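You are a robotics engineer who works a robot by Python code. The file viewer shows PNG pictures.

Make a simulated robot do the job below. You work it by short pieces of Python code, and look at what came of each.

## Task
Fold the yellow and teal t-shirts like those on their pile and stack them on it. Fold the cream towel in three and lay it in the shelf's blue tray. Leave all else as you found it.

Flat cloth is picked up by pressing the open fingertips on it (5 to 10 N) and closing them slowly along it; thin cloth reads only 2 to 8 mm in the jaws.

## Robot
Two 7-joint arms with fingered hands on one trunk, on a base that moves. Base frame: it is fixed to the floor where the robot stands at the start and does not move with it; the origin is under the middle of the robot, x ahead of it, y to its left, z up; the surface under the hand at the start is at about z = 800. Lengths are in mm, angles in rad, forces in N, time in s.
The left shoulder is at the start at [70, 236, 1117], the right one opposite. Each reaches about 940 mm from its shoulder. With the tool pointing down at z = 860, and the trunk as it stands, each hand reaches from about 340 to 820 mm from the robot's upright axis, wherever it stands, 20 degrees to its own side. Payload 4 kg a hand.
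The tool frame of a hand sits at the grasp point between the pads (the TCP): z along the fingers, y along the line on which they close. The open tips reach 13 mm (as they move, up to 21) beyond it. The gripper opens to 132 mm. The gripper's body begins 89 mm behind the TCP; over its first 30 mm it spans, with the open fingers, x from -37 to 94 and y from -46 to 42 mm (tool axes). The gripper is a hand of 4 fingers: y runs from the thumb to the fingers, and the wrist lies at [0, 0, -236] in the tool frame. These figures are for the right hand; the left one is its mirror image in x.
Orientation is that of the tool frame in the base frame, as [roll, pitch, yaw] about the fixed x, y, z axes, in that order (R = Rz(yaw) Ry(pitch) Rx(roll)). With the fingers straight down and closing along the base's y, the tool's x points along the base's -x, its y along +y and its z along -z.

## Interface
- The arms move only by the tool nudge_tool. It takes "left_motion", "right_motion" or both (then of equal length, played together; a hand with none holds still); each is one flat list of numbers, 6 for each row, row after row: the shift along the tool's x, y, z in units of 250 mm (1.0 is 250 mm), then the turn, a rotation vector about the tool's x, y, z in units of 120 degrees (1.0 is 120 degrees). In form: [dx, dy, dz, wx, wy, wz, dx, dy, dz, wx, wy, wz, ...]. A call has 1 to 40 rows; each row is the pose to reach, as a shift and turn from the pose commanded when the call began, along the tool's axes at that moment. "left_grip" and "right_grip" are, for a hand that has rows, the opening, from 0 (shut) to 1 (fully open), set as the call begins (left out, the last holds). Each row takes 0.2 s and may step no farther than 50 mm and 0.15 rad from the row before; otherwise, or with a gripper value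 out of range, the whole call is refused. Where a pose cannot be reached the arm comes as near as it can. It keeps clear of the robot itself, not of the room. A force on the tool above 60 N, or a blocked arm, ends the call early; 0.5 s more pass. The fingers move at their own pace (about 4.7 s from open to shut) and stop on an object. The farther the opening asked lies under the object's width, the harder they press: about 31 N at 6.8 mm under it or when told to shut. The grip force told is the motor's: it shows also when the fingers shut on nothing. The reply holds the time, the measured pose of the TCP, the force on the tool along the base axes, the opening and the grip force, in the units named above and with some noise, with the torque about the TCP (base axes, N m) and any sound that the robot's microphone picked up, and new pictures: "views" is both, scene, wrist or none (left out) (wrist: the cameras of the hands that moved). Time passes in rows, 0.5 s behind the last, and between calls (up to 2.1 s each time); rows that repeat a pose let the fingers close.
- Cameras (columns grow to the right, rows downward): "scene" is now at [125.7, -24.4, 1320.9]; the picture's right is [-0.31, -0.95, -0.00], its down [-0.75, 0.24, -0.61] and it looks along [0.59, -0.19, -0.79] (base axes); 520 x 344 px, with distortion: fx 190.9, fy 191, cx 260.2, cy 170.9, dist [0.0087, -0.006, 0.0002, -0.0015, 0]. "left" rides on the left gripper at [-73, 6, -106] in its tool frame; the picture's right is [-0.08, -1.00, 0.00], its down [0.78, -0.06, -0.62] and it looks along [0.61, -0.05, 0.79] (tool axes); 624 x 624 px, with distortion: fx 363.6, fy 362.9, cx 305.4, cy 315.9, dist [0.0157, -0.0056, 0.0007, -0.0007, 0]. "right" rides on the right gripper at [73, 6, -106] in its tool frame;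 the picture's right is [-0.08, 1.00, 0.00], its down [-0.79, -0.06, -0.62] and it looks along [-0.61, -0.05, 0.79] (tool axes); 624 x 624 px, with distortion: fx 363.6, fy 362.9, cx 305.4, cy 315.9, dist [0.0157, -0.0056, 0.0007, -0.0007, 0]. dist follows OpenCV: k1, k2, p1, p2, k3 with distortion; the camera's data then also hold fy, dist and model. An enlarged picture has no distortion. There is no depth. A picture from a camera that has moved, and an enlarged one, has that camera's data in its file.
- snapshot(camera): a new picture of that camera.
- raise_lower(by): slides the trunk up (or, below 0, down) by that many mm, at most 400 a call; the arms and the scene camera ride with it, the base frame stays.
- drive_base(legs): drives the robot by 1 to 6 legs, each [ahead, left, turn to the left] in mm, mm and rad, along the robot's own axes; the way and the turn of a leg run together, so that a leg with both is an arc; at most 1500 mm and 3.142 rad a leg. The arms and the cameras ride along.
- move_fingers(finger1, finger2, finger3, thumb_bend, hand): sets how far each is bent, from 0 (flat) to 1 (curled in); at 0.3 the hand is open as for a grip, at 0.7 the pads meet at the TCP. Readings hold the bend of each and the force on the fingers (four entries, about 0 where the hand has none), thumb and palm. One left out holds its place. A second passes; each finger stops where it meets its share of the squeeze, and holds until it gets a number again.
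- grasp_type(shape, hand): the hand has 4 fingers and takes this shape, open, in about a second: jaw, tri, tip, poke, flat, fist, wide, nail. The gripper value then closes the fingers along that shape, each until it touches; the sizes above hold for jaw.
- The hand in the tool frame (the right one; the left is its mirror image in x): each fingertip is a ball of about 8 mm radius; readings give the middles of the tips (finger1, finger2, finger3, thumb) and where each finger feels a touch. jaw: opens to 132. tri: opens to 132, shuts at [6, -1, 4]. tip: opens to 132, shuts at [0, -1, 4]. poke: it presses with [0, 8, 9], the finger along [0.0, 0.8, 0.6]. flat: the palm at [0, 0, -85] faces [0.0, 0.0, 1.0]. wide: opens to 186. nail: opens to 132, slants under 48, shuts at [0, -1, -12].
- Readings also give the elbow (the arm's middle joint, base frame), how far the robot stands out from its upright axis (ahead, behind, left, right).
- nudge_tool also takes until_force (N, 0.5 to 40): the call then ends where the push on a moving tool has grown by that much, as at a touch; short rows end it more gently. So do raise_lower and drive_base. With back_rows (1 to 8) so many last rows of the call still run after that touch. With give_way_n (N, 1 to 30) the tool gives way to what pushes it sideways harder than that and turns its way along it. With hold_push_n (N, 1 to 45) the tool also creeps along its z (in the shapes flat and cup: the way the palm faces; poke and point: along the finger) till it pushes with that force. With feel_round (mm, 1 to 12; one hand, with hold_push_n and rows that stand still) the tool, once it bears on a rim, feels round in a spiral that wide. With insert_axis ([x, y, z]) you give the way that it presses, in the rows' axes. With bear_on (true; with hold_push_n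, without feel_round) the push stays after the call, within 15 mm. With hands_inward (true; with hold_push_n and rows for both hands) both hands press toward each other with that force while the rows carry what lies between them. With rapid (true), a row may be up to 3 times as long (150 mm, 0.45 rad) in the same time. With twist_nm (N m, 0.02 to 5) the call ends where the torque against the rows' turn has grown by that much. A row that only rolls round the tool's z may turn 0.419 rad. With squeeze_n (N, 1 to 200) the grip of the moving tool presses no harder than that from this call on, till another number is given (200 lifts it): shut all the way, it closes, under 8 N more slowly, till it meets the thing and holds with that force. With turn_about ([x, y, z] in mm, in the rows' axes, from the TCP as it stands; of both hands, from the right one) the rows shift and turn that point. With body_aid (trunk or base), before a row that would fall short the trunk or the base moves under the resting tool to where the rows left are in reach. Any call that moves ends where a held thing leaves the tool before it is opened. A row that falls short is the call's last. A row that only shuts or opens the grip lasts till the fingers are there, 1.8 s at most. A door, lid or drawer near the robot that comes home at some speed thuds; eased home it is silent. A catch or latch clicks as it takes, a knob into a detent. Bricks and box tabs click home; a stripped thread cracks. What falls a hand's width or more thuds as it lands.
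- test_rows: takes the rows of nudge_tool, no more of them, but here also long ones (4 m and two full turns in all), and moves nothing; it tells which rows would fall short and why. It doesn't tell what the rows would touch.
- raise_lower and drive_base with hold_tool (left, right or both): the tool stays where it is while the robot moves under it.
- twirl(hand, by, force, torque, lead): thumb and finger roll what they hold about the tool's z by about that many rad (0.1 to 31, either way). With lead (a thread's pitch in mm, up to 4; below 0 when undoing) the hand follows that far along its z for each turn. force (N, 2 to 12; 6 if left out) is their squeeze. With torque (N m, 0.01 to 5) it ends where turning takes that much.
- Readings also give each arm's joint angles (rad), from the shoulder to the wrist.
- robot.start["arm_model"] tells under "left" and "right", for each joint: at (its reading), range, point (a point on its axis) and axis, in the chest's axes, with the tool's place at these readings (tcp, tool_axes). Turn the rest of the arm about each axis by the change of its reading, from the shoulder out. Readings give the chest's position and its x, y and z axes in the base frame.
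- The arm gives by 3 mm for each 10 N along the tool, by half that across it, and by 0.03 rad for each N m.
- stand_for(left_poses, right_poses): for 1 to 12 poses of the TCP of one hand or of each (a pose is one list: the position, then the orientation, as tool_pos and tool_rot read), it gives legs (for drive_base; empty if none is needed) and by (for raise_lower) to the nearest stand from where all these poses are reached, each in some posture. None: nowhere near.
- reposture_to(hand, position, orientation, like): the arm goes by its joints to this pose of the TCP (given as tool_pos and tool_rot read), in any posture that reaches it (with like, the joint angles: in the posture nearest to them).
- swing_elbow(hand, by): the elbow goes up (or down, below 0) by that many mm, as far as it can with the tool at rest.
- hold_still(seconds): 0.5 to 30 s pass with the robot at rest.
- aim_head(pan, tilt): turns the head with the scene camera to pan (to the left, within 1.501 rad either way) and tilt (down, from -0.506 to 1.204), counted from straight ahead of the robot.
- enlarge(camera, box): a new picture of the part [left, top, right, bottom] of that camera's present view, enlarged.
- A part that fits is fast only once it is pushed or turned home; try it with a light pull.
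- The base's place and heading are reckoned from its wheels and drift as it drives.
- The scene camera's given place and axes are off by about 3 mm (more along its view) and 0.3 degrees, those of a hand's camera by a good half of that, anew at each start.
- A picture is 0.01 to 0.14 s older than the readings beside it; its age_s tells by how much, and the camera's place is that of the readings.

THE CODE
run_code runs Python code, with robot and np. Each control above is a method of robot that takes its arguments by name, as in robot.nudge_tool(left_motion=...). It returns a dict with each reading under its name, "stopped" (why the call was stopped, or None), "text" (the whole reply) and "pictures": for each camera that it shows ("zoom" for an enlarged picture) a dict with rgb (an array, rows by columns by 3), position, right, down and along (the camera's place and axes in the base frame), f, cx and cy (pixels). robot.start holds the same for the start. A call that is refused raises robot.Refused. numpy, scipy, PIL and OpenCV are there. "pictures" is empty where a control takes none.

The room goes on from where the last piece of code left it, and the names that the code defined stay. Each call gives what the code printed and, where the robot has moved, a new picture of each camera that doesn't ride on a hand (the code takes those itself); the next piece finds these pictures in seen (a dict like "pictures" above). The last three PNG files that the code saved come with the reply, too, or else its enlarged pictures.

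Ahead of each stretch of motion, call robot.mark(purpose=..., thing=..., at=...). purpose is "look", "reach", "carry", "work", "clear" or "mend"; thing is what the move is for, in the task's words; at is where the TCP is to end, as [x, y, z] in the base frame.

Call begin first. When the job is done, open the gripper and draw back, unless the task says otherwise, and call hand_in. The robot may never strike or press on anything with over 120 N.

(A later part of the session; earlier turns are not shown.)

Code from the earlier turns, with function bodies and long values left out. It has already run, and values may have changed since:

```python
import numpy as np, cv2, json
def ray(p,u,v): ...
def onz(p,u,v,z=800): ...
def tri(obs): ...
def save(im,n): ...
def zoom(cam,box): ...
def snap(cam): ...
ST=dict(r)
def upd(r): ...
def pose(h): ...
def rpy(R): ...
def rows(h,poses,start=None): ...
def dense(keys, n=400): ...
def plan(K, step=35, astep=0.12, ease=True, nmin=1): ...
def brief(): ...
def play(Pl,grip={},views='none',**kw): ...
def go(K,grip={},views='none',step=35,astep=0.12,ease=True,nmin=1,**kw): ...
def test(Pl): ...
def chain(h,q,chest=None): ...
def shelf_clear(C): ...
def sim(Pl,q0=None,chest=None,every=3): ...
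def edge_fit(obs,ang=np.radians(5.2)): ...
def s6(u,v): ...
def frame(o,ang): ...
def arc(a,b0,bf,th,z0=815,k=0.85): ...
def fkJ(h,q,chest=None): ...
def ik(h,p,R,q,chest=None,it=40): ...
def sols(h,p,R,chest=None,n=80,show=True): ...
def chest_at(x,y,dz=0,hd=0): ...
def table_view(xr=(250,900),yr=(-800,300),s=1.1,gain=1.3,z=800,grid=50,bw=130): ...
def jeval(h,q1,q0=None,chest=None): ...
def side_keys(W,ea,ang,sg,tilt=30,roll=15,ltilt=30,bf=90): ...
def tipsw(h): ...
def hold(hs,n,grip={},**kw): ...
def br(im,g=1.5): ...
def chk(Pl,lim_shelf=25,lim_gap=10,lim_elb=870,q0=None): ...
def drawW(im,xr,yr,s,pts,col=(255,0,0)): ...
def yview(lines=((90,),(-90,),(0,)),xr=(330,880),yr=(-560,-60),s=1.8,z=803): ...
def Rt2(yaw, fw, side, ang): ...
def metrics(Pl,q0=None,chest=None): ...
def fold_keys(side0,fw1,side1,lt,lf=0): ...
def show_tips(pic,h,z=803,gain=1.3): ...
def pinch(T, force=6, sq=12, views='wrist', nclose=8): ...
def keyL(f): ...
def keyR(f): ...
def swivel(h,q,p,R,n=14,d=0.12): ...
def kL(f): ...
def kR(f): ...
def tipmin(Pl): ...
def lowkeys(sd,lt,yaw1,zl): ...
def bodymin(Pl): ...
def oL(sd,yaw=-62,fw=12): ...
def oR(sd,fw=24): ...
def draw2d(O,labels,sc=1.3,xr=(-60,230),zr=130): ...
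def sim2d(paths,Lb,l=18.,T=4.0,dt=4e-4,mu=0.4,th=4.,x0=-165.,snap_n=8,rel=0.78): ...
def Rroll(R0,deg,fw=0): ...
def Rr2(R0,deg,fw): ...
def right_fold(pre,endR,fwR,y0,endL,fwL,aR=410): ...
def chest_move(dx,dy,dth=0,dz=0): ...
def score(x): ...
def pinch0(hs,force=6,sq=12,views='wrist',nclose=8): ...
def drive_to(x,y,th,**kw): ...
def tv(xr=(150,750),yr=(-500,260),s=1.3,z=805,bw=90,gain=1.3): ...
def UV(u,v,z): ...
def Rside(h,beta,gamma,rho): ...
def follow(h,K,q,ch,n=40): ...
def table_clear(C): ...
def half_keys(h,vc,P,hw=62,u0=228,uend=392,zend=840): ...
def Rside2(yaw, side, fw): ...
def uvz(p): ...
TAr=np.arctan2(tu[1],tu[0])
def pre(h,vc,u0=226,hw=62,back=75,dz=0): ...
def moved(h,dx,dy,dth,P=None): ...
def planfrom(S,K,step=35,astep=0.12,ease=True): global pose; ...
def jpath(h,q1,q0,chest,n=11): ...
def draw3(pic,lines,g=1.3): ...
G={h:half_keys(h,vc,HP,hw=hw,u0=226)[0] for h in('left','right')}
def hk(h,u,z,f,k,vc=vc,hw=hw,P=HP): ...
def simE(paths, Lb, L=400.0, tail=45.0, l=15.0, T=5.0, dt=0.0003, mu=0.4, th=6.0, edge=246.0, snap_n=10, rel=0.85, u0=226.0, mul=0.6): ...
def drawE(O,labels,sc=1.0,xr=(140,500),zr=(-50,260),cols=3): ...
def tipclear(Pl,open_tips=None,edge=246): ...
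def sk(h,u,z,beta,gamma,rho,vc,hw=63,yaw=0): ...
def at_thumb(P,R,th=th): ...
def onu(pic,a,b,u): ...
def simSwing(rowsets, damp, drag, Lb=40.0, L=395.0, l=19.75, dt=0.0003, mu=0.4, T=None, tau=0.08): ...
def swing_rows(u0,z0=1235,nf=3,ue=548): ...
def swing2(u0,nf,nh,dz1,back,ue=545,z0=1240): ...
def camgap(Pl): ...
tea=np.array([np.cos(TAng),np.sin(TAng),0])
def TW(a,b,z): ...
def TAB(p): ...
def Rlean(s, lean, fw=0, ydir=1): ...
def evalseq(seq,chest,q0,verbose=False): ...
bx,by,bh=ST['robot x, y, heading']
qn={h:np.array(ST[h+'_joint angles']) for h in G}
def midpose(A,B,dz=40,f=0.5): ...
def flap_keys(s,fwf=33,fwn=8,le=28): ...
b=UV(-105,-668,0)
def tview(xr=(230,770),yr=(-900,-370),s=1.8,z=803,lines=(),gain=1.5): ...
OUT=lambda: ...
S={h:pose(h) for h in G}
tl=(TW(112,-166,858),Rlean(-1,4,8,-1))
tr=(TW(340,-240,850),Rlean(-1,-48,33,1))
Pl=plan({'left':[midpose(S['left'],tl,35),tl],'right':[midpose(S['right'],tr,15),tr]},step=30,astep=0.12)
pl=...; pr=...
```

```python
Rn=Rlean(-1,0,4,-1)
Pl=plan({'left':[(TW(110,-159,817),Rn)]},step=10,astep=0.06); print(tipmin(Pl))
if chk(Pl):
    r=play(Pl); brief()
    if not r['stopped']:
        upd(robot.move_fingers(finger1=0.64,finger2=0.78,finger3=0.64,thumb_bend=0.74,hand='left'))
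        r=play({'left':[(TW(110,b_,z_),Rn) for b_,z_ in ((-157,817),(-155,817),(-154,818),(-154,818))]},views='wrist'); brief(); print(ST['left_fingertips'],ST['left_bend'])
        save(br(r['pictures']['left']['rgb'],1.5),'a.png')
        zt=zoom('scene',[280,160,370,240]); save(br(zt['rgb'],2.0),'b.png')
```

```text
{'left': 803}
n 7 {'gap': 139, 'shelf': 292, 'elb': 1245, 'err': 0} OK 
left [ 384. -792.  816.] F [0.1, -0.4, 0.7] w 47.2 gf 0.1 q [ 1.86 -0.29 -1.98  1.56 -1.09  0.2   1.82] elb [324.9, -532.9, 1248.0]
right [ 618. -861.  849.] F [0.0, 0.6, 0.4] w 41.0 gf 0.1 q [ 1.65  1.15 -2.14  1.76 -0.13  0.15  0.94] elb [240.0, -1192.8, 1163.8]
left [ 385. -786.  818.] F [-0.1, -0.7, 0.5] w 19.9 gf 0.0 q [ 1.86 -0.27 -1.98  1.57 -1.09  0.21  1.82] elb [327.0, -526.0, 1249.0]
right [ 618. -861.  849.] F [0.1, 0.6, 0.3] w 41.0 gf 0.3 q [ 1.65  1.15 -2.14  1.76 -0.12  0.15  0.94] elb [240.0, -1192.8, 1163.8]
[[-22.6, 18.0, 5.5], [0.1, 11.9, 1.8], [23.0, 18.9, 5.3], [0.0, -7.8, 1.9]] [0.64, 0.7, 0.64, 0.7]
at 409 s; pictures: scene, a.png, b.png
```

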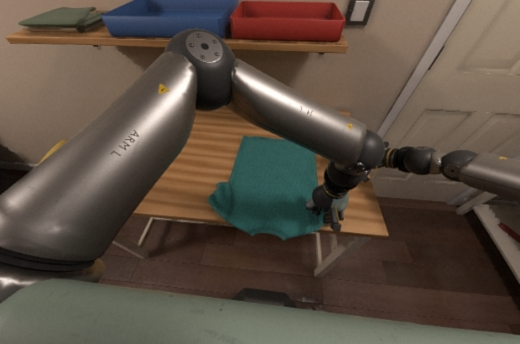

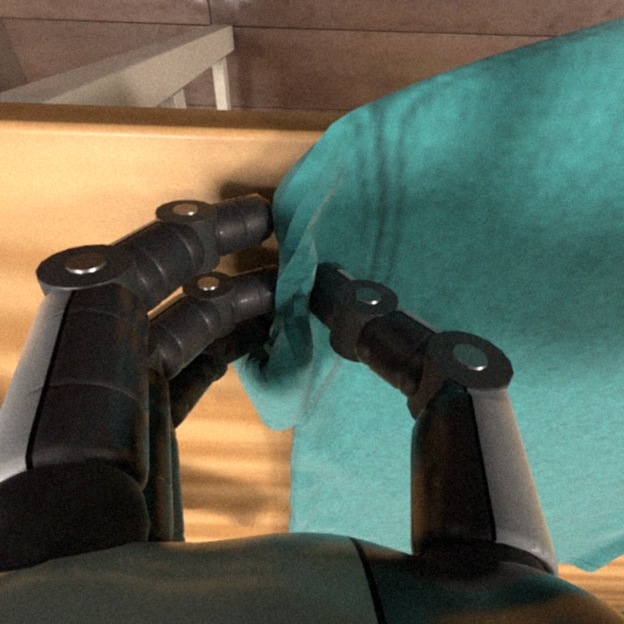

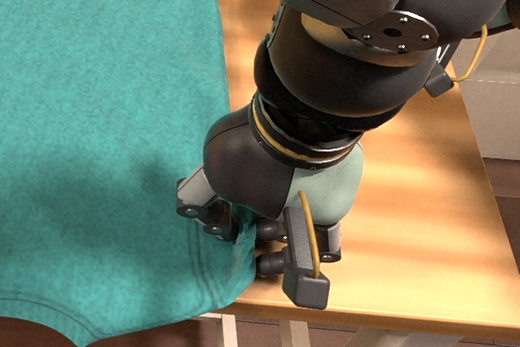

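```python
robot.mark(purpose='work',thing='teal t-shirt: fold the right side in',at=TW(110,-35,832).tolist())
Pl=plan({'left':[(TW(110,-146,843),Rlean(-1,2,4,-1)),(TW(110,-122,866),Rlean(-1,6,4,-1))],'right':[(TW(320,-222,836),Rlean(-1,-48,33,1)),(TW(305,-195,824),Rlean(-1,-48,33,1))]},step=13,astep=0.08); print(camgap(Pl),tipmin(Pl),bodymin(Pl))
if chk(Pl):
    r=play(Pl,views='wrist'); brief(); print([TAB(t) for t in tipsw('right')])
    pl,pr=r['pictures']['left'],r['pictures']['right']
    save(np.hstack([br(pl['rgb'],1.5),br(pr['rgb'],1.6)]),'a.png')
    zt=zoom('scene',[250,125,370,245]); save(cv2.resize(br(zt['rgb'],1.8),None,fx=2,fy=2,interpolation=cv2.INTER_CUBIC),'b.png')
```

```text
66 {'left': 808, 'right': 802} {'left': 867, 'right': 802}
n 7 {'gap': 125, 'shelf': 233, 'elb': 1151, 'err': 0} OK 
left [ 383. -756.  866.] F [0.1, -0.5, 0.3] w 19.9 gf 0.2 q [ 1.94 -0.07 -1.91  1.79 -1.06  0.19  1.84] elb [328.9, -458.9, 1280.9]
right [ 581. -816.  825.] F [0.2, 0.4, 0.5] w 41.0 gf 0.2 q [ 1.57  1.12 -2.13  1.88 -0.07 -0.01  0.92] elb [245.0, -1188.1, 1151.1]
[array([ 288.1, -157.4,  840.5]), array([ 308.4, -167.4,  847. ]), array([ 327.6, -176.1,  856.8]), array([ 307.9, -201.6,  811.4])]
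at 412 s; pictures: scene, a.png, b.png
```

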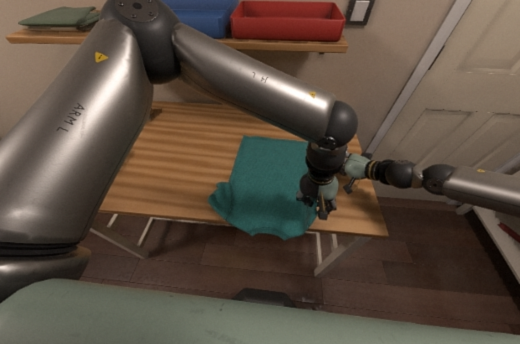

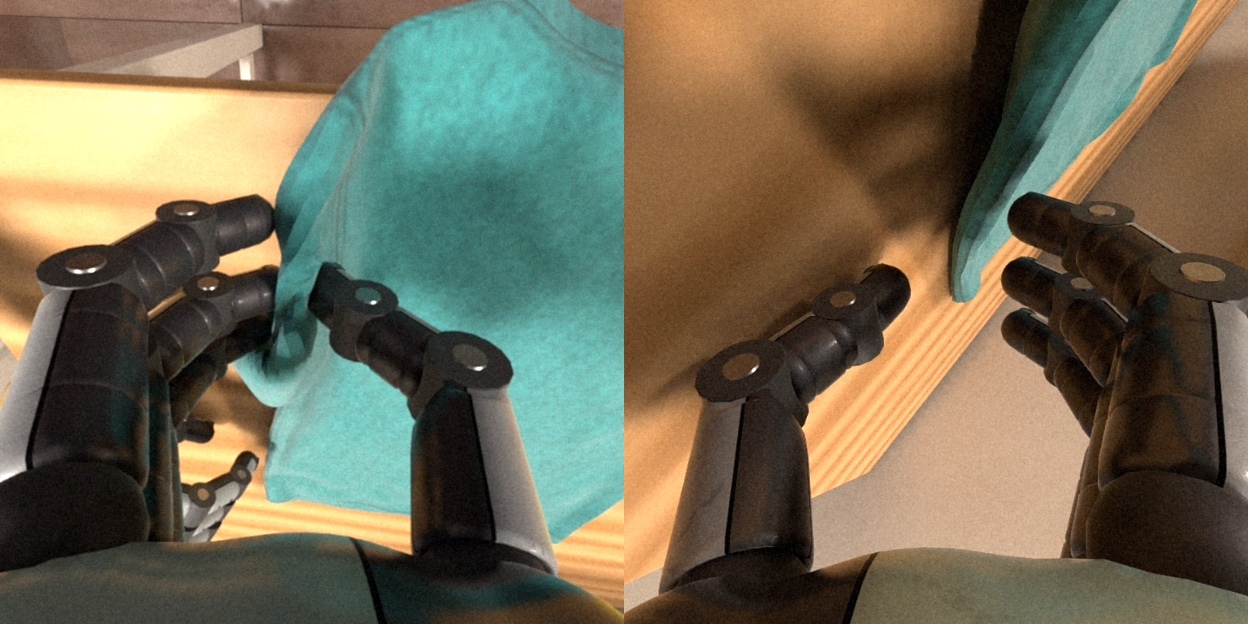

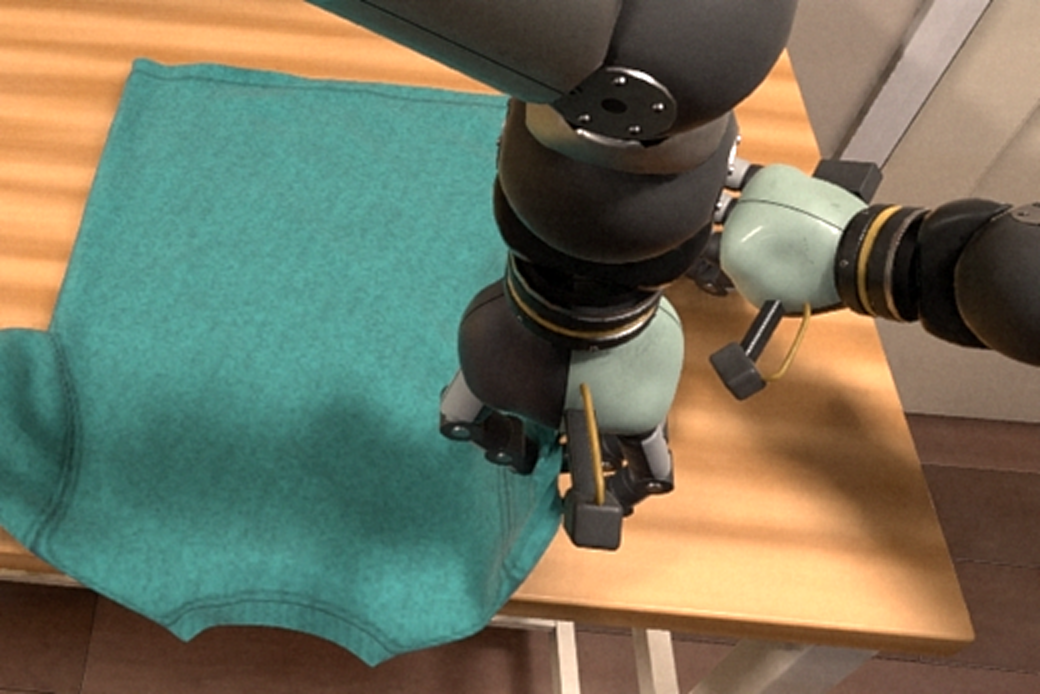

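```python
def edge_pts(picA,la,picB,ptsB):
    A,B=ray(picA,*la[0]),ray(picA,*la[1]); n=np.cross(A,B); out=[]
    for a in ptsB:
        d=ray(picB,*a); o=picB['position']; out.append(o+d*((picA['position']-o)@n)/(d@n))
    return out
for X in edge_pts(pl,[(277,407),(266,485)],pr,[(330,297),(326,265),(334,228),(352,180),(372,130),(388,70),(402,10)]): print(TAB(X))
print('corner',TAB(tri([(pl,268,500),(pr,338,302)])[0]), 'hem L',TAB(onz(zt,135/2,62/2,806)),'hem mid',TAB(onz(zt,400/2,90/2,803)))
zr=zoom('right',[230,0,560,330]); save(br(zr['rgb'],2.5),'a.png')
```

```text
[ 436.3 -148.2  800.1]
[ 393.7 -146.   795.2]
[ 350.8 -143.3  799.1]
[ 311.3 -140.7  806.2]
[ 284.1 -138.9  811.4]
[ 262.9 -137.6  813.3]
[ 247.9 -136.7  814.1]
corner [ 451.7 -143.7  805.4] hem L [441.4 153.9 806. ] hem mid [441.1 -48.1 803. ]
at 412 s; pictures: a.png
```

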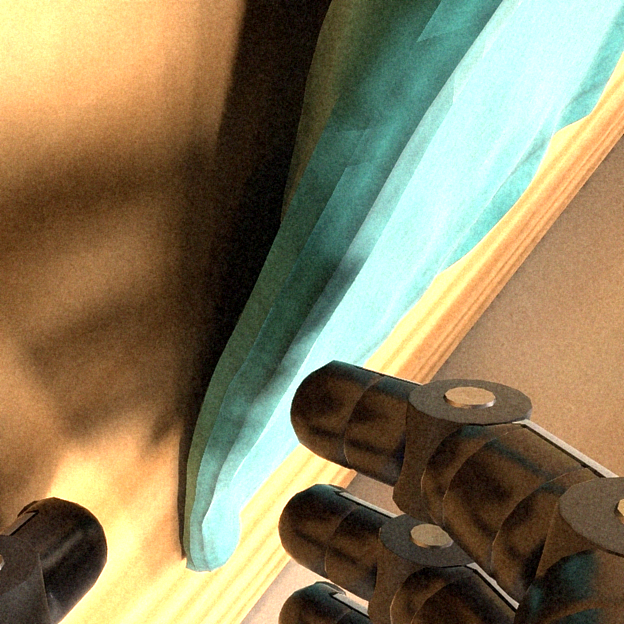

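```python
Pl=plan({'left':[(TW(110,-98,872),Rlean(-1,12,4,-1)),(TW(110,-68,868),Rlean(-1,22,4,-1))]},step=12,astep=0.07)
if chk(Pl):
    r=play(Pl); brief()
    pl,pr=snap('left'),snap('right')
    save(np.hstack([br(pl['rgb'],1.4),br(pr['rgb'],1.6)]),'a.png')
    zt=zoom('scene',[250,125,370,245]); save(cv2.resize(br(zt['rgb'],1.8),None,fx=2,fy=2,interpolation=cv2.INTER_CUBIC),'b.png')
```

```text
n 7 {'gap': 128, 'shelf': 274, 'elb': 1253, 'err': 0} OK 
left [ 379. -700.  867.] F [0.0, -0.4, 0.5] w 19.9 gf 0.1 q [ 1.85  0.34 -1.91  2.07 -0.86 -0.    1.7 ] elb [318.2, -316.9, 1249.1]
right [ 581. -816.  825.] F [0.1, 0.3, 0.4] w 41.0 gf 0.0 q [ 1.57  1.13 -2.13  1.88 -0.07 -0.01  0.92] elb [244.9, -1189.0, 1151.2]
at 414 s; pictures: scene, a.png, b.png
```

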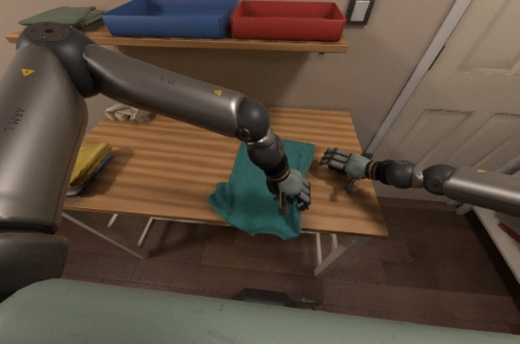

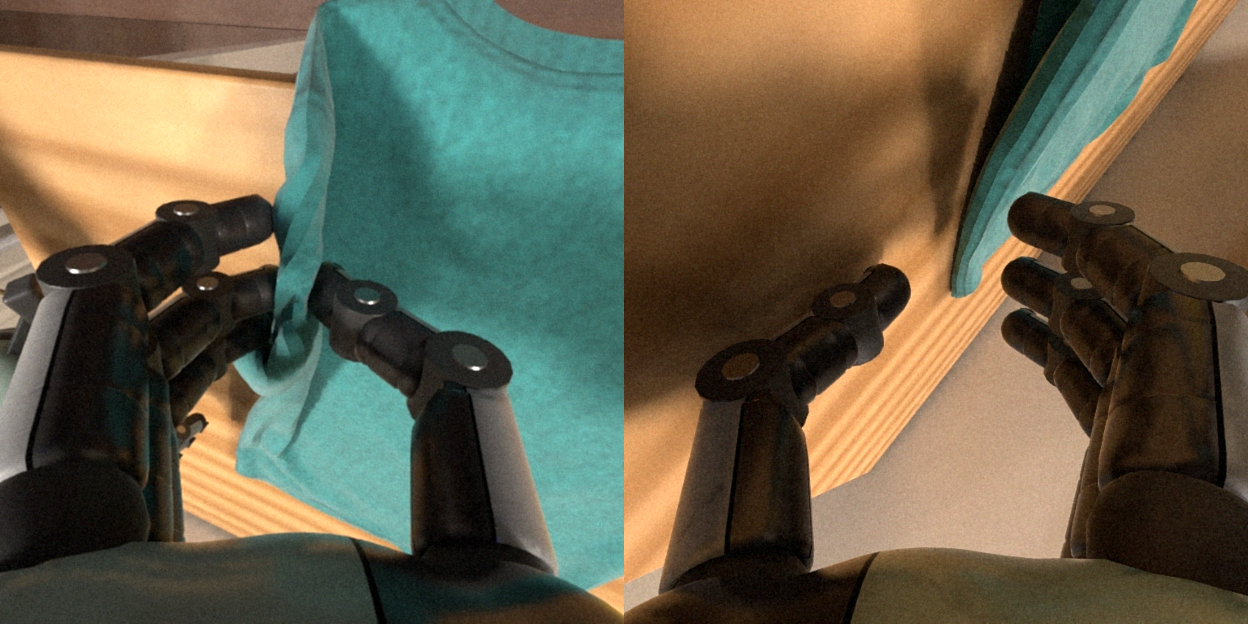

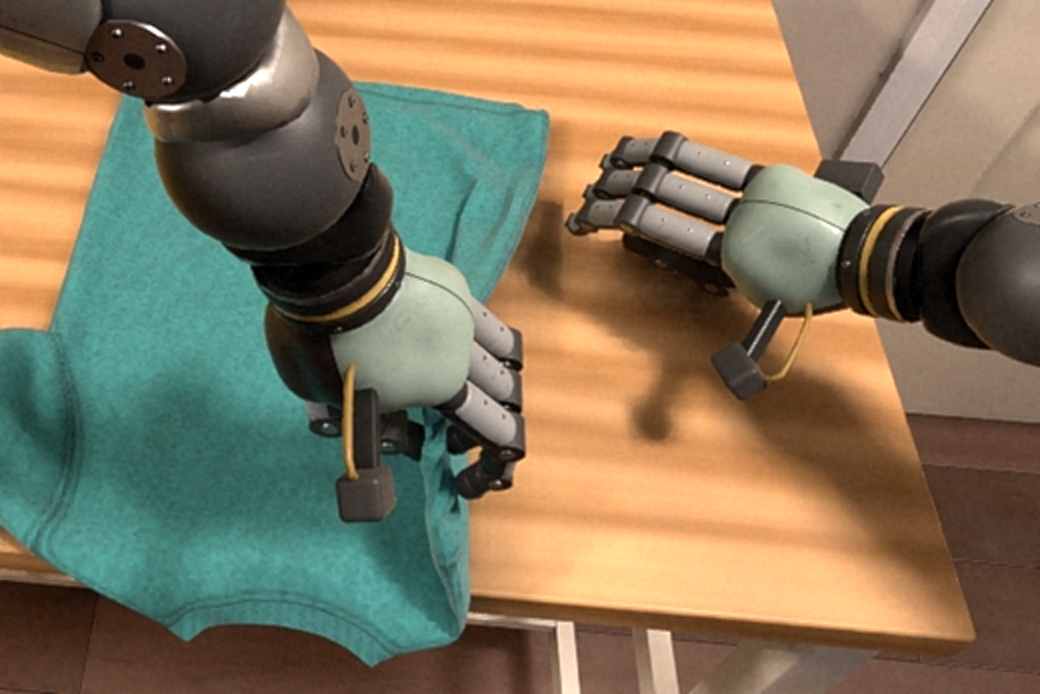

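```python
for X in edge_pts(zt,[(545/2,150/2),(522/2,235/2)],pr,[(330,292),(330,250),(340,205),(352,165)]): print('low',TAB(X))
for X in edge_pts(zt,[(522/2,235/2),(483/2,305/2)],pr,[(352,165),(375,110),(405,55),(440,5)]): print('low',TAB(X))
for X in edge_pts(zt,[(522/2,235/2),(483/2,305/2)],pr,[(372,170),(400,115),(432,60),(475,5)]): print('mid',TAB(X))
print([TAB(onz(zt,a/2,b/2,810)) for a,b in [(548,112),(540,185),(522,235),(483,305),(465,620)]])
zr=zoom('right',[260,0,580,320]); save(br(zr['rgb'],2.5),'a.png')
zl=zoom('left',[170,320,400,550]); save(br(zl['rgb'],1.3),'b.png')
```

```text
low [ 404.9 -155.6  805.8]
low [ 367.7 -147.6  799.6]
low [ 334.2 -140.3  800. ]
low [ 311.  -135.1  801.7]
low [ 311.1 -135.1  801.7]
low [ 289.4 -126.4  804.1]
low [ 271.6 -119.6  808.4]
low [ 258.2 -114.7  813.8]
mid [ 307.5 -134.9  811.4]
mid [ 286.1 -126.4  814.4]
mid [ 269.1 -119.9  817.9]
mid [ 254.9 -114.8  823.7]
[array([ 424.8, -154.7,  810. ]), array([ 351.3, -146.6,  810. ]), array([ 304.3, -133.4,  810. ]), array([ 242.8, -107.8,  810. ]), array([ 38.1, -98.5, 810. ])]
at 414 s; pictures: a.png, b.png
```

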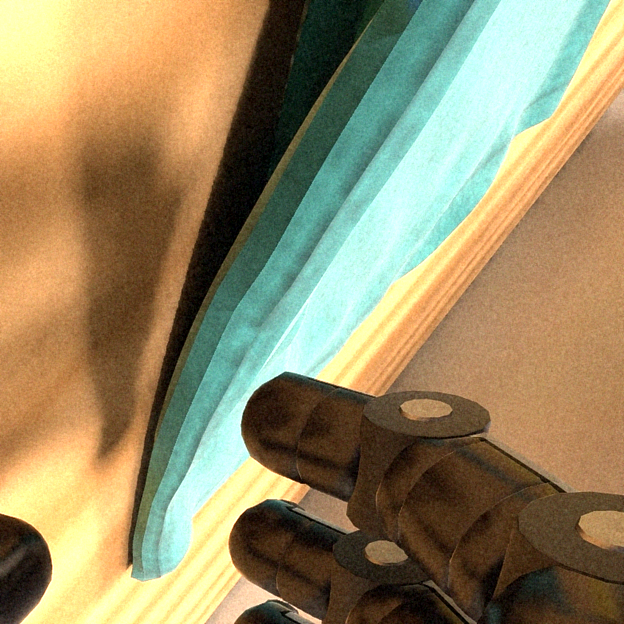

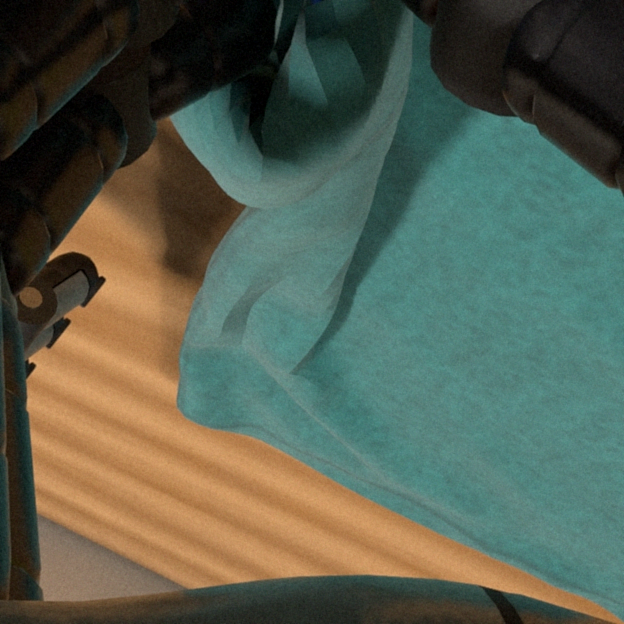

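```python
upd(robot.move_fingers(finger1=0.46,finger2=0.46,finger3=0.46,hand='right'))
Rf=Rlean(-1,-50,20,1); th=np.array(ST['right_fingertips'][3]); print(th)
Pl=plan({'right':[at_thumb(TW(272,-160,808),Rf,th),at_thumb(TW(268,-138,806.5),Rf,th),at_thumb(TW(270,-100,806.5),Rf,th)]},step=10,astep=0.07)
Pq={'left':[pose('left')]*len(Pl['right']),'right':Pl['right']}; print(camgap(Pq),bodymin(Pl),tipmin(Pl))
if chk(Pl):
    r=play(Pl,views='wrist'); brief(); print([TAB(t) for t in tipsw('right')])
    pl,pr=snap('left'),r['pictures']['right']
    save(np.hstack([br(pl['rgb'],1.4),br(pr['rgb'],2.0)]),'a.png')
    zt=zoom('scene',[270,130,350,205]); save(cv2.resize(br(zt['rgb'],1.8),None,fx=1.5,fy=1.5,interpolation=cv2.INTER_CUBIC),'b.png')
```

```text
[ -0.7 -15.6   4.3]
36 {'right': 801} {'right': 798}
n 14 {'gap': 110, 'shelf': 255, 'elb': 1151, 'err': 0} OK 
left [ 379. -700.  867.] F [0.0, -0.5, 0.5] w 19.9 gf 0.1 q [ 1.87  0.34 -1.93  2.08 -0.84  0.    1.71] elb [316.9, -319.1, 1253.9]
right [ 538. -717.  821.] F [0.3, 0.1, 0.5] w 52.6 gf 0.0 q [ 1.58  0.94 -2.1   1.89 -0.16  0.05  1.05] elb [294.0, -1147.1, 1151.9]
[array([248.3, -52.7, 848.3]), array([268.6, -58.7, 854.1]), array([291.2, -64.7, 859.6]), array([ 269.9, -100. ,  806.5])]
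at 418 s; pictures: scene, a.png, b.png
```

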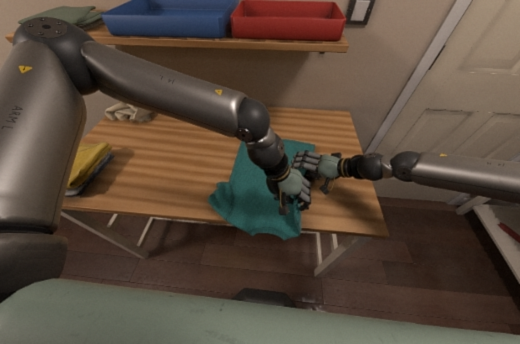

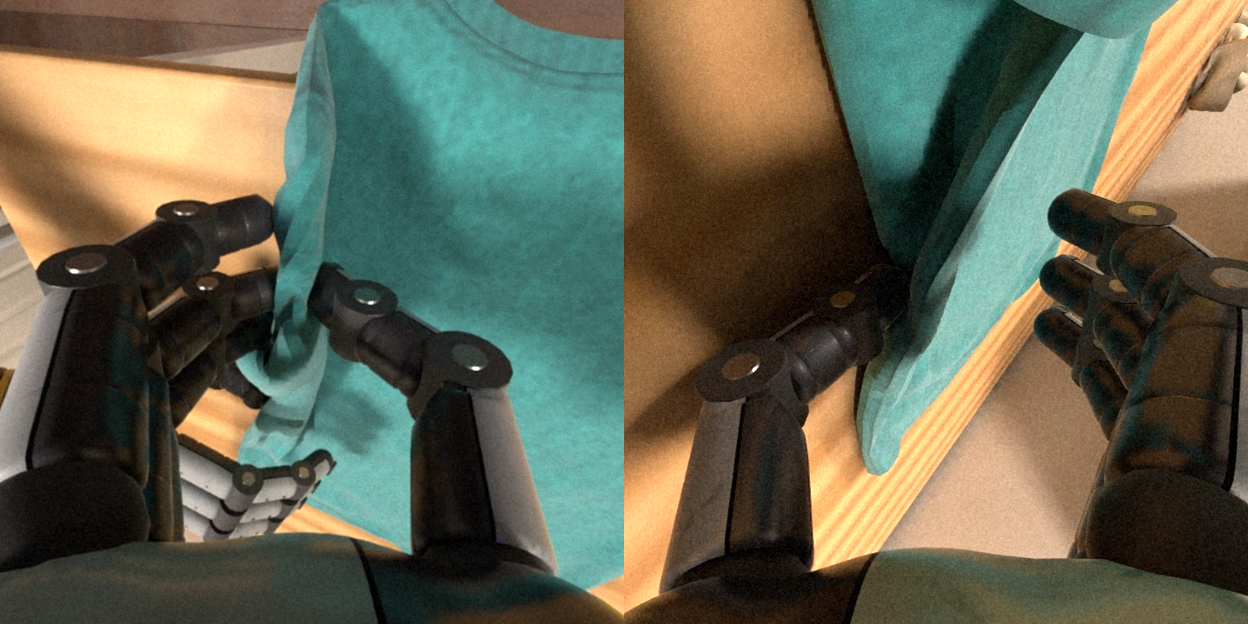

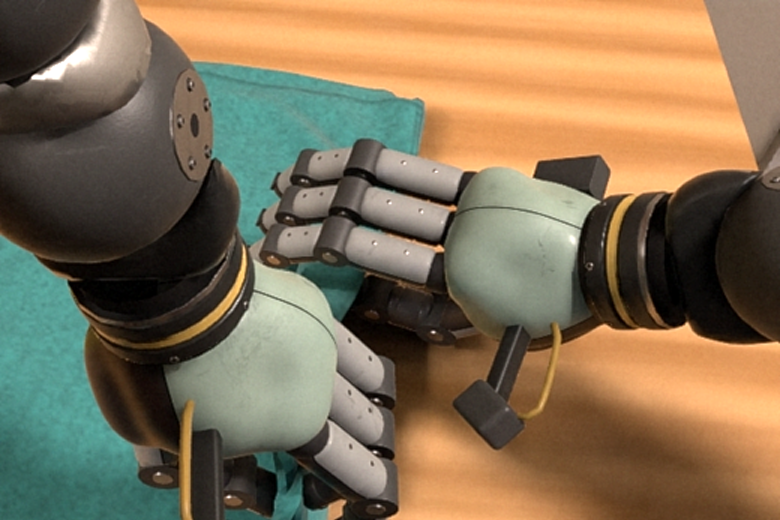

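```python
cr=TAB(onz(zt,423/1.5,99/1.5,806)); print('corner',cr,TAB(onz(zt,418/1.5,170/1.5,806)),TAB(onz(zt,230/1.5,64/1.5,803)))
Rf2=Rlean(-1,-50,32,1)
Pl=plan({'right':[at_thumb(TW(330,-108,807),Rlean(-1,-50,26,1),th),at_thumb(TW(cr[0]-32,cr[1]+27,807),Rf2,th)]},step=15,astep=0.07); print(bodymin(Pl),tipmin(Pl))
if chk(Pl):
    r=play(Pl,views='wrist'); brief(); print([TAB(t) for t in tipsw('right')])
    pl,pr=snap('left'),r['pictures']['right']
    save(np.hstack([br(pl['rgb'],1.4),br(pr['rgb'],2.0)]),'a.png')
    zt=zoom('scene',[270,120,350,195]); save(cv2.resize(br(zt['rgb'],1.8),None,fx=1.5,fy=1.5,interpolation=cv2.INTER_CUBIC),'b.png')
```

```text
corner [ 428.6 -154.7  806. ] [ 368.2 -149.7  806. ] [447.1 -36.7 803. ]
{'right': 797} {'right': 799}
n 11 {'gap': 114, 'shelf': 209, 'elb': 1135, 'err': 0} OK 
left [ 379. -700.  867.] F [0.0, -0.6, 0.6] w 19.9 gf 0.1 q [ 1.86  0.33 -1.93  2.08 -0.84  0.    1.71] elb [316.9, -319.1, 1253.9]
right [ 666. -738.  820.] F [0.1, 0.8, 0.3] w 52.6 gf 0.1 q [ 1.49  0.82 -2.02  1.56 -0.07  0.07  1.06] elb [321.1, -1113.1, 1132.9]
[array([378. , -77.6, 845.8]), array([396.2, -86.6, 854. ]), array([416.7, -96.2, 862.1]), array([ 396.7, -127.9,  806.4])]
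at 421 s; pictures: scene, a.png, b.png
```

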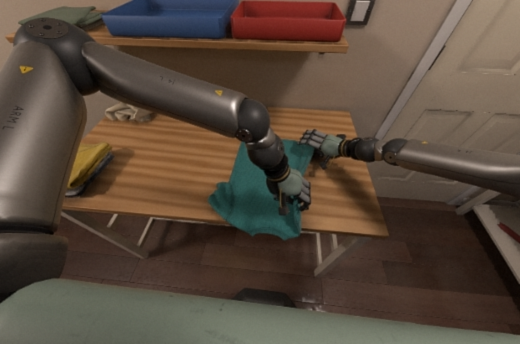

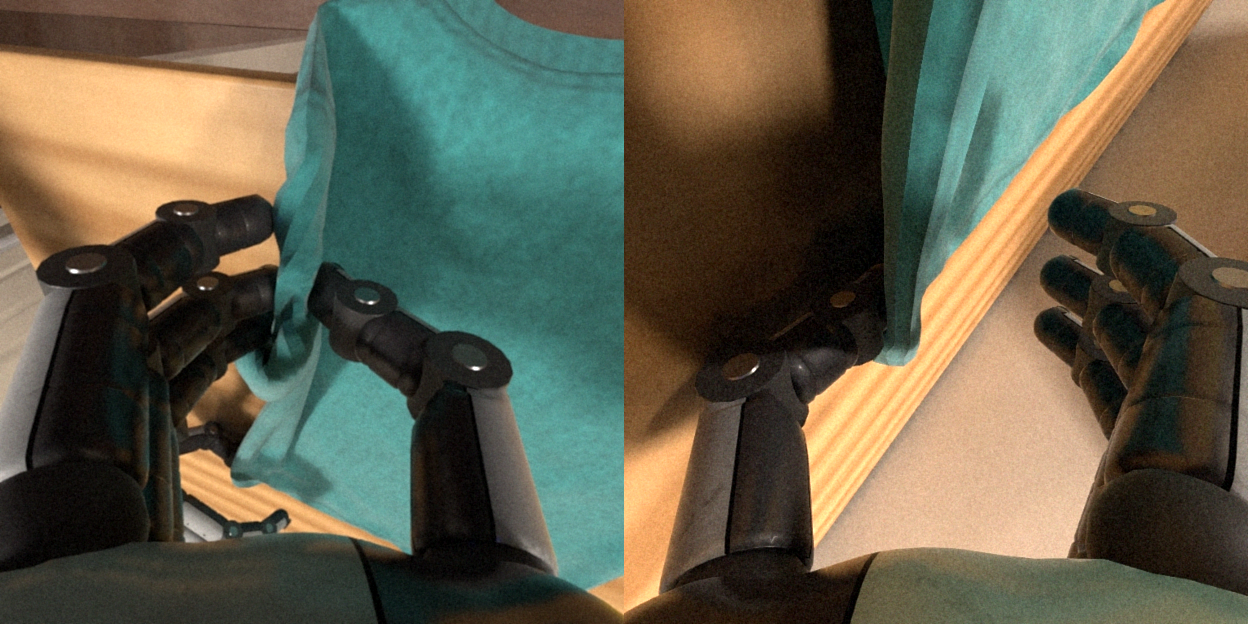

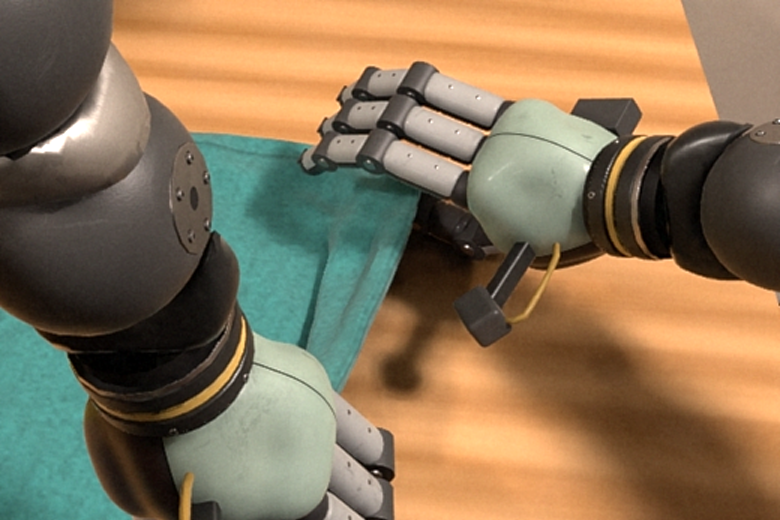

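```python
c2=tri([(pl,238,484),(pr,280,362)]); print(TAB(c2[0]),c2[1])
upd(robot.move_fingers(finger1=0.63,finger2=0.78,finger3=0.63,thumb_bend=0.74,hand='right'))
p,R=pose('right')
Pl=plan({'left':[(TW(112,-98,868),Rlean(-1,14,4,-1))],'right':[(p+[0,0,3]+tea*3,R)]},step=5,astep=0.05,ease=False)
if chk(Pl):
    r=play(Pl,views='wrist'); brief(); print(ST['right_fingertips'],ST['right_bend'])
    pl,pr=r['pictures']['left'],r['pictures']['right']
    save(np.hstack([br(pl['rgb'],1.4),br(pr['rgb'],2.0)]),'a.png')
```

```text
[ 444.3 -140.1  816.1] [0.2651218158889336, 0.2651218158889148]
n 7 {'gap': 166, 'shelf': 205, 'elb': 1132, 'err': 0} OK 
left [ 383. -731.  869.] F [0.0, -0.6, 0.5] w 19.9 gf 0.0 q [ 1.9   0.13 -1.9   1.94 -0.96  0.08  1.8 ] elb [330.0, -388.2, 1270.0]
right [ 669. -738.  824.] F [0.1, 0.6, 0.3] w 18.7 gf 0.1 q [ 1.51  0.81 -2.04  1.55 -0.06  0.07  1.07] elb [323.0, -1110.9, 1137.0]
[[22.5, 20.2, 6.5], [-0.7, 14.4, 0.8], [-23.1, 19.5, 4.7], [0.1, -5.3, 0.5]] [0.63, 0.68, 0.63, 0.73]
at 424 s; pictures: scene, a.png
```

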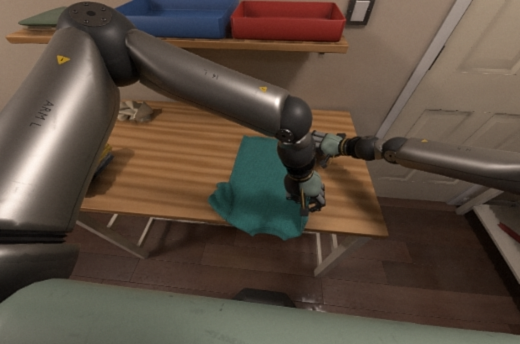

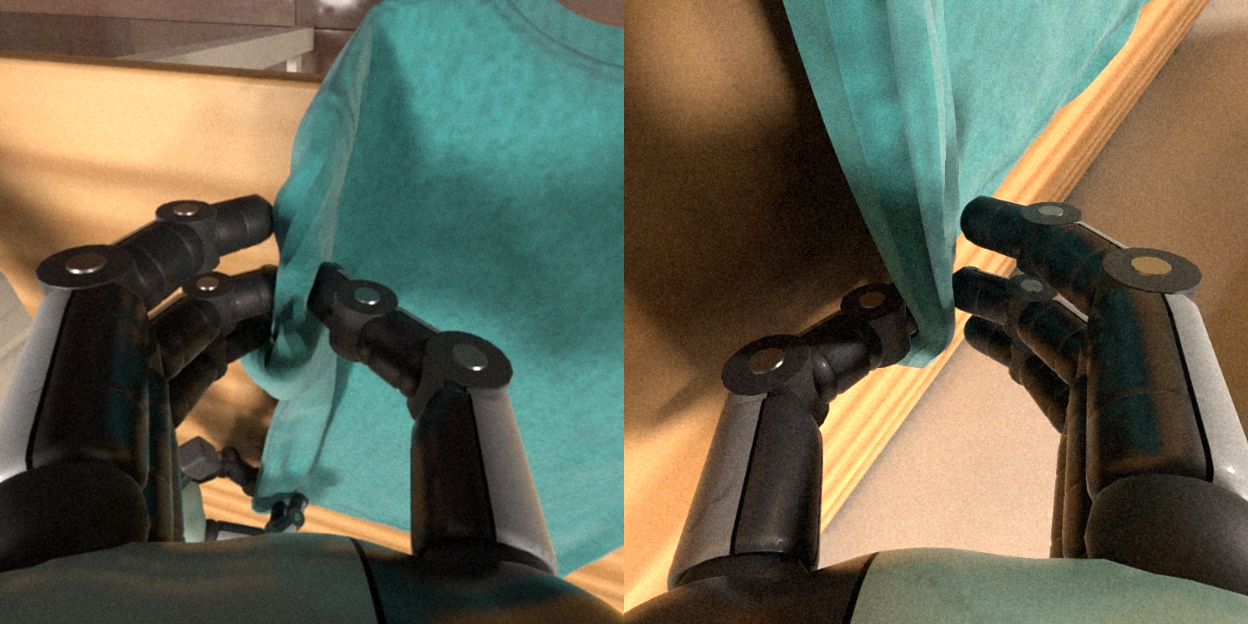

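```python
KL=[(TW(112,-104,866),Rlean(-1,12,4,-1)),(TW(112,-85,866),Rlean(-1,20,4,-1)),(TW(111,-62,855),Rlean(-1,34,4,-1)),(TW(110,-47,838),Rlean(-1,46,4,-1))]
KR=[(TW(403,-121,842),Rlean(-1,-32,32,1)),(TW(404,-102,851),Rlean(-1,-8,32,1)),(TW(404,-80,847),Rlean(-1,16,32,1)),(TW(404,-65,838),Rlean(-1,36,32,1))]
Pl=plan({'left':KL,'right':KR},step=14,astep=0.11); print(camgap(Pl),bodymin(Pl),tipmin(Pl)); sim(Pl,every=5)
if chk(Pl):
    r=play(Pl,views='wrist'); brief()
    pl,pr=r['pictures']['left'],r['pictures']['right']
    save(np.hstack([br(pl['rgb'],1.4),br(pr['rgb'],1.6)]),'a.png')
    save(tview(lines=OUT()),'b.png')
```

```text
100 {'left': 827, 'right': 806} {'left': 823, 'right': 804}
0 gap 160 | l err 0 shelf 275 elb [ 332. -394. 1269.] q [ 1.9  0.1 -1.9  1.9 -1.   0.1  1.8] | r err 0 shelf 194 elb [  329. -1106.  1145.] q [ 1.5  0.8 -2.1  1.6 -0.1  0.   1.1]
5 gap 125 | l err 0 shelf 275 elb [ 331. -372. 1262.] q [ 1.9  0.2 -1.9  2.  -0.9  0.   1.8] | r err 0 shelf 128 elb [  367. -1028.  1219.] q [ 1.8  0.5 -2.1  1.6 -0.6 -0.2  1.2]
10 gap 98 | l err 0 shelf 268 elb [ 304. -270. 1215.] q [ 1.8  0.5 -2.   2.1 -0.7 -0.1  1.5] | r err 0 shelf 119 elb [ 385. -870. 1236.] q [ 1.8  0.1 -2.2  1.3 -1.1 -0.2  1.2]
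15 gap 74 | l err 0 shelf 282 elb [ 264. -206. 1160.] q [ 1.6  0.7 -2.   2.1 -0.4 -0.   1.3] | r err 0 shelf 139 elb [ 356. -746. 1173.] q [ 1.7 -0.3 -2.3  0.8 -1.4 -0.2  1. ]
n 16 {'gap': 72, 'shelf': 117, 'elb': 1145, 'err': 0} OK 
left [ 379. -679.  837.] F [0.0, -0.6, 0.7] w 19.9 gf 0.0 q [ 1.61  0.7  -2.01  2.15 -0.4  -0.06  1.28] elb [263.0, -205.9, 1161.0]
right [ 674. -680.  838.] F [-0.3, 0.4, 0.0] w 19.9 gf 0.0 q [ 1.66 -0.3  -2.28  0.84 -1.39 -0.22  1.05] elb [355.9, -749.1, 1172.1]
at 432 s; pictures: scene, a.png, b.png
```

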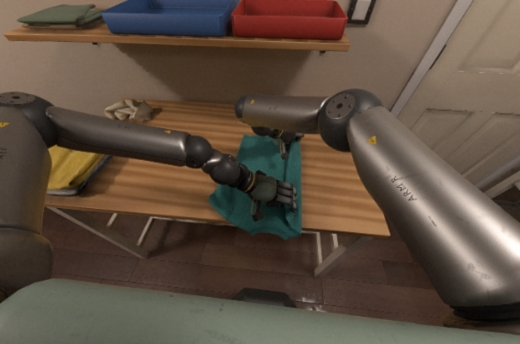

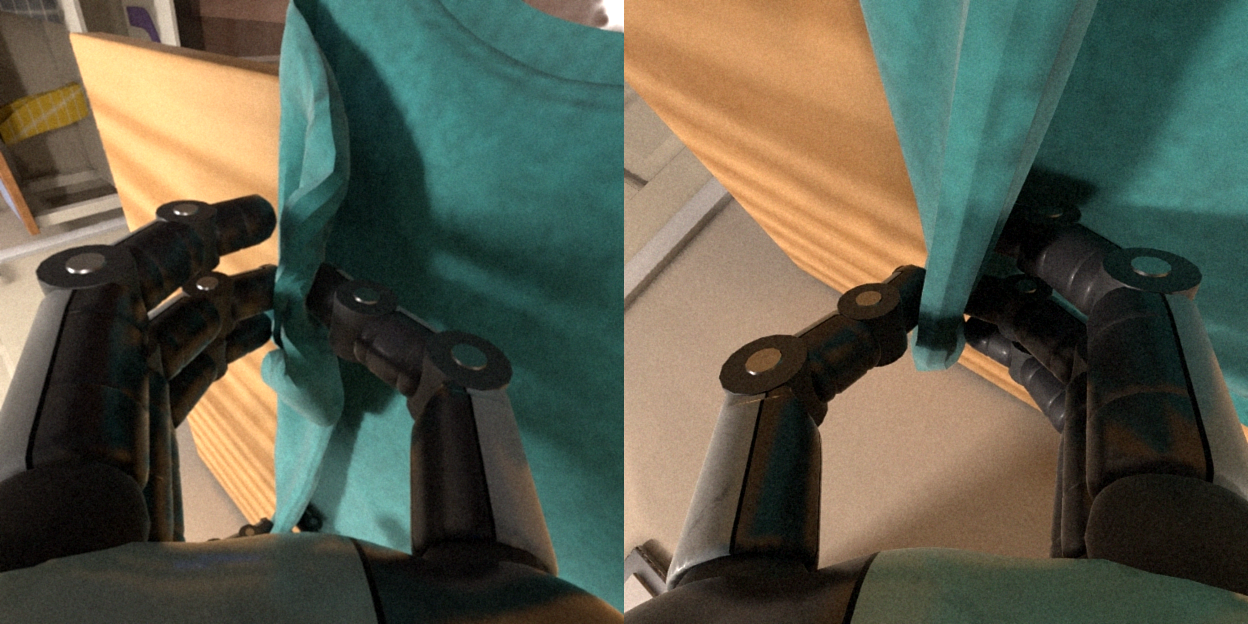

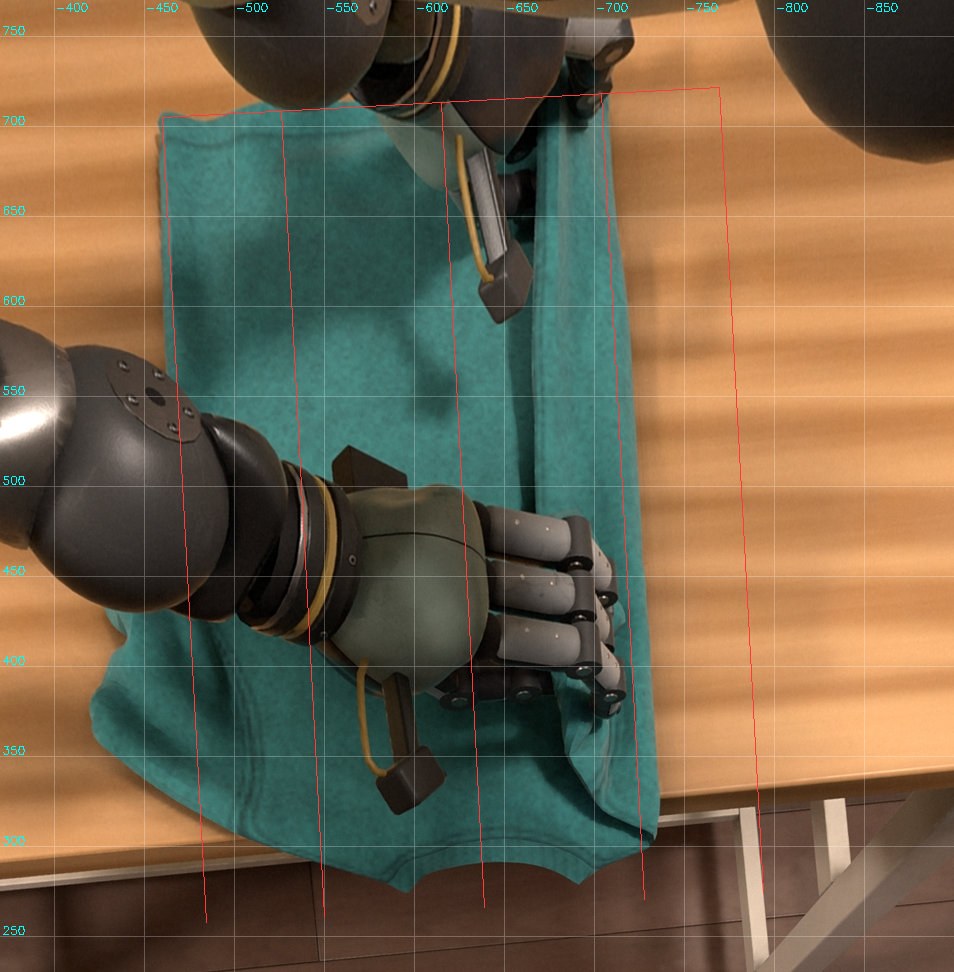

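```python
Pl=plan({'left':[(TW(110,-25,829),Rlean(-1,50,4,-1))],'right':[(TW(404,-50,837),Rlean(-1,36,32,1))]},step=7,astep=0.05); print(camgap(Pl),bodymin(Pl),tipmin(Pl)); sim(Pl,every=15)
if chk(Pl):
    r=play(Pl,views='wrist'); brief()
    pl,pr=r['pictures']['left'],r['pictures']['right']
    save(np.hstack([br(pl['rgb'],1.4),br(pr['rgb'],1.6)]),'a.png')
    save(tview(lines=OUT()),'b.png')
```

```text
106 {'left': 813, 'right': 829} {'left': 814, 'right': 803}
0 gap 78 | l err 0 shelf 284 elb [ 263. -202. 1158.] q [ 1.6  0.7 -2.   2.1 -0.4 -0.   1.3] | r err 0 shelf 137 elb [ 356. -744. 1169.] q [ 1.7 -0.3 -2.3  0.8 -1.4 -0.2  1. ]
5 gap 94 | l err 0 shelf 293 elb [ 242. -181. 1145.] q [ 1.6  0.8 -2.   2.1 -0.3  0.   1.2] | r err 0 shelf 135 elb [ 351. -735. 1159.] q [ 1.6 -0.3 -2.3  0.7 -1.4 -0.2  1. ]
n 6 {'gap': 78, 'shelf': 135, 'elb': 1145, 'err': 0} OK 
left [ 377. -658.  829.] F [0.0, -0.6, 0.9] w 19.9 gf 0.1 q [ 1.56  0.8  -2.03  2.14 -0.33  0.01  1.17] elb [240.1, -182.0, 1146.0]
right [ 672. -670.  837.] F [-0.3, 0.6, 0.1] w 19.9 gf 0.0 q [ 1.64 -0.34 -2.28  0.77 -1.39 -0.2   1.02] elb [350.8, -738.0, 1165.9]
at 434 s; pictures: scene, a.png, b.png
```

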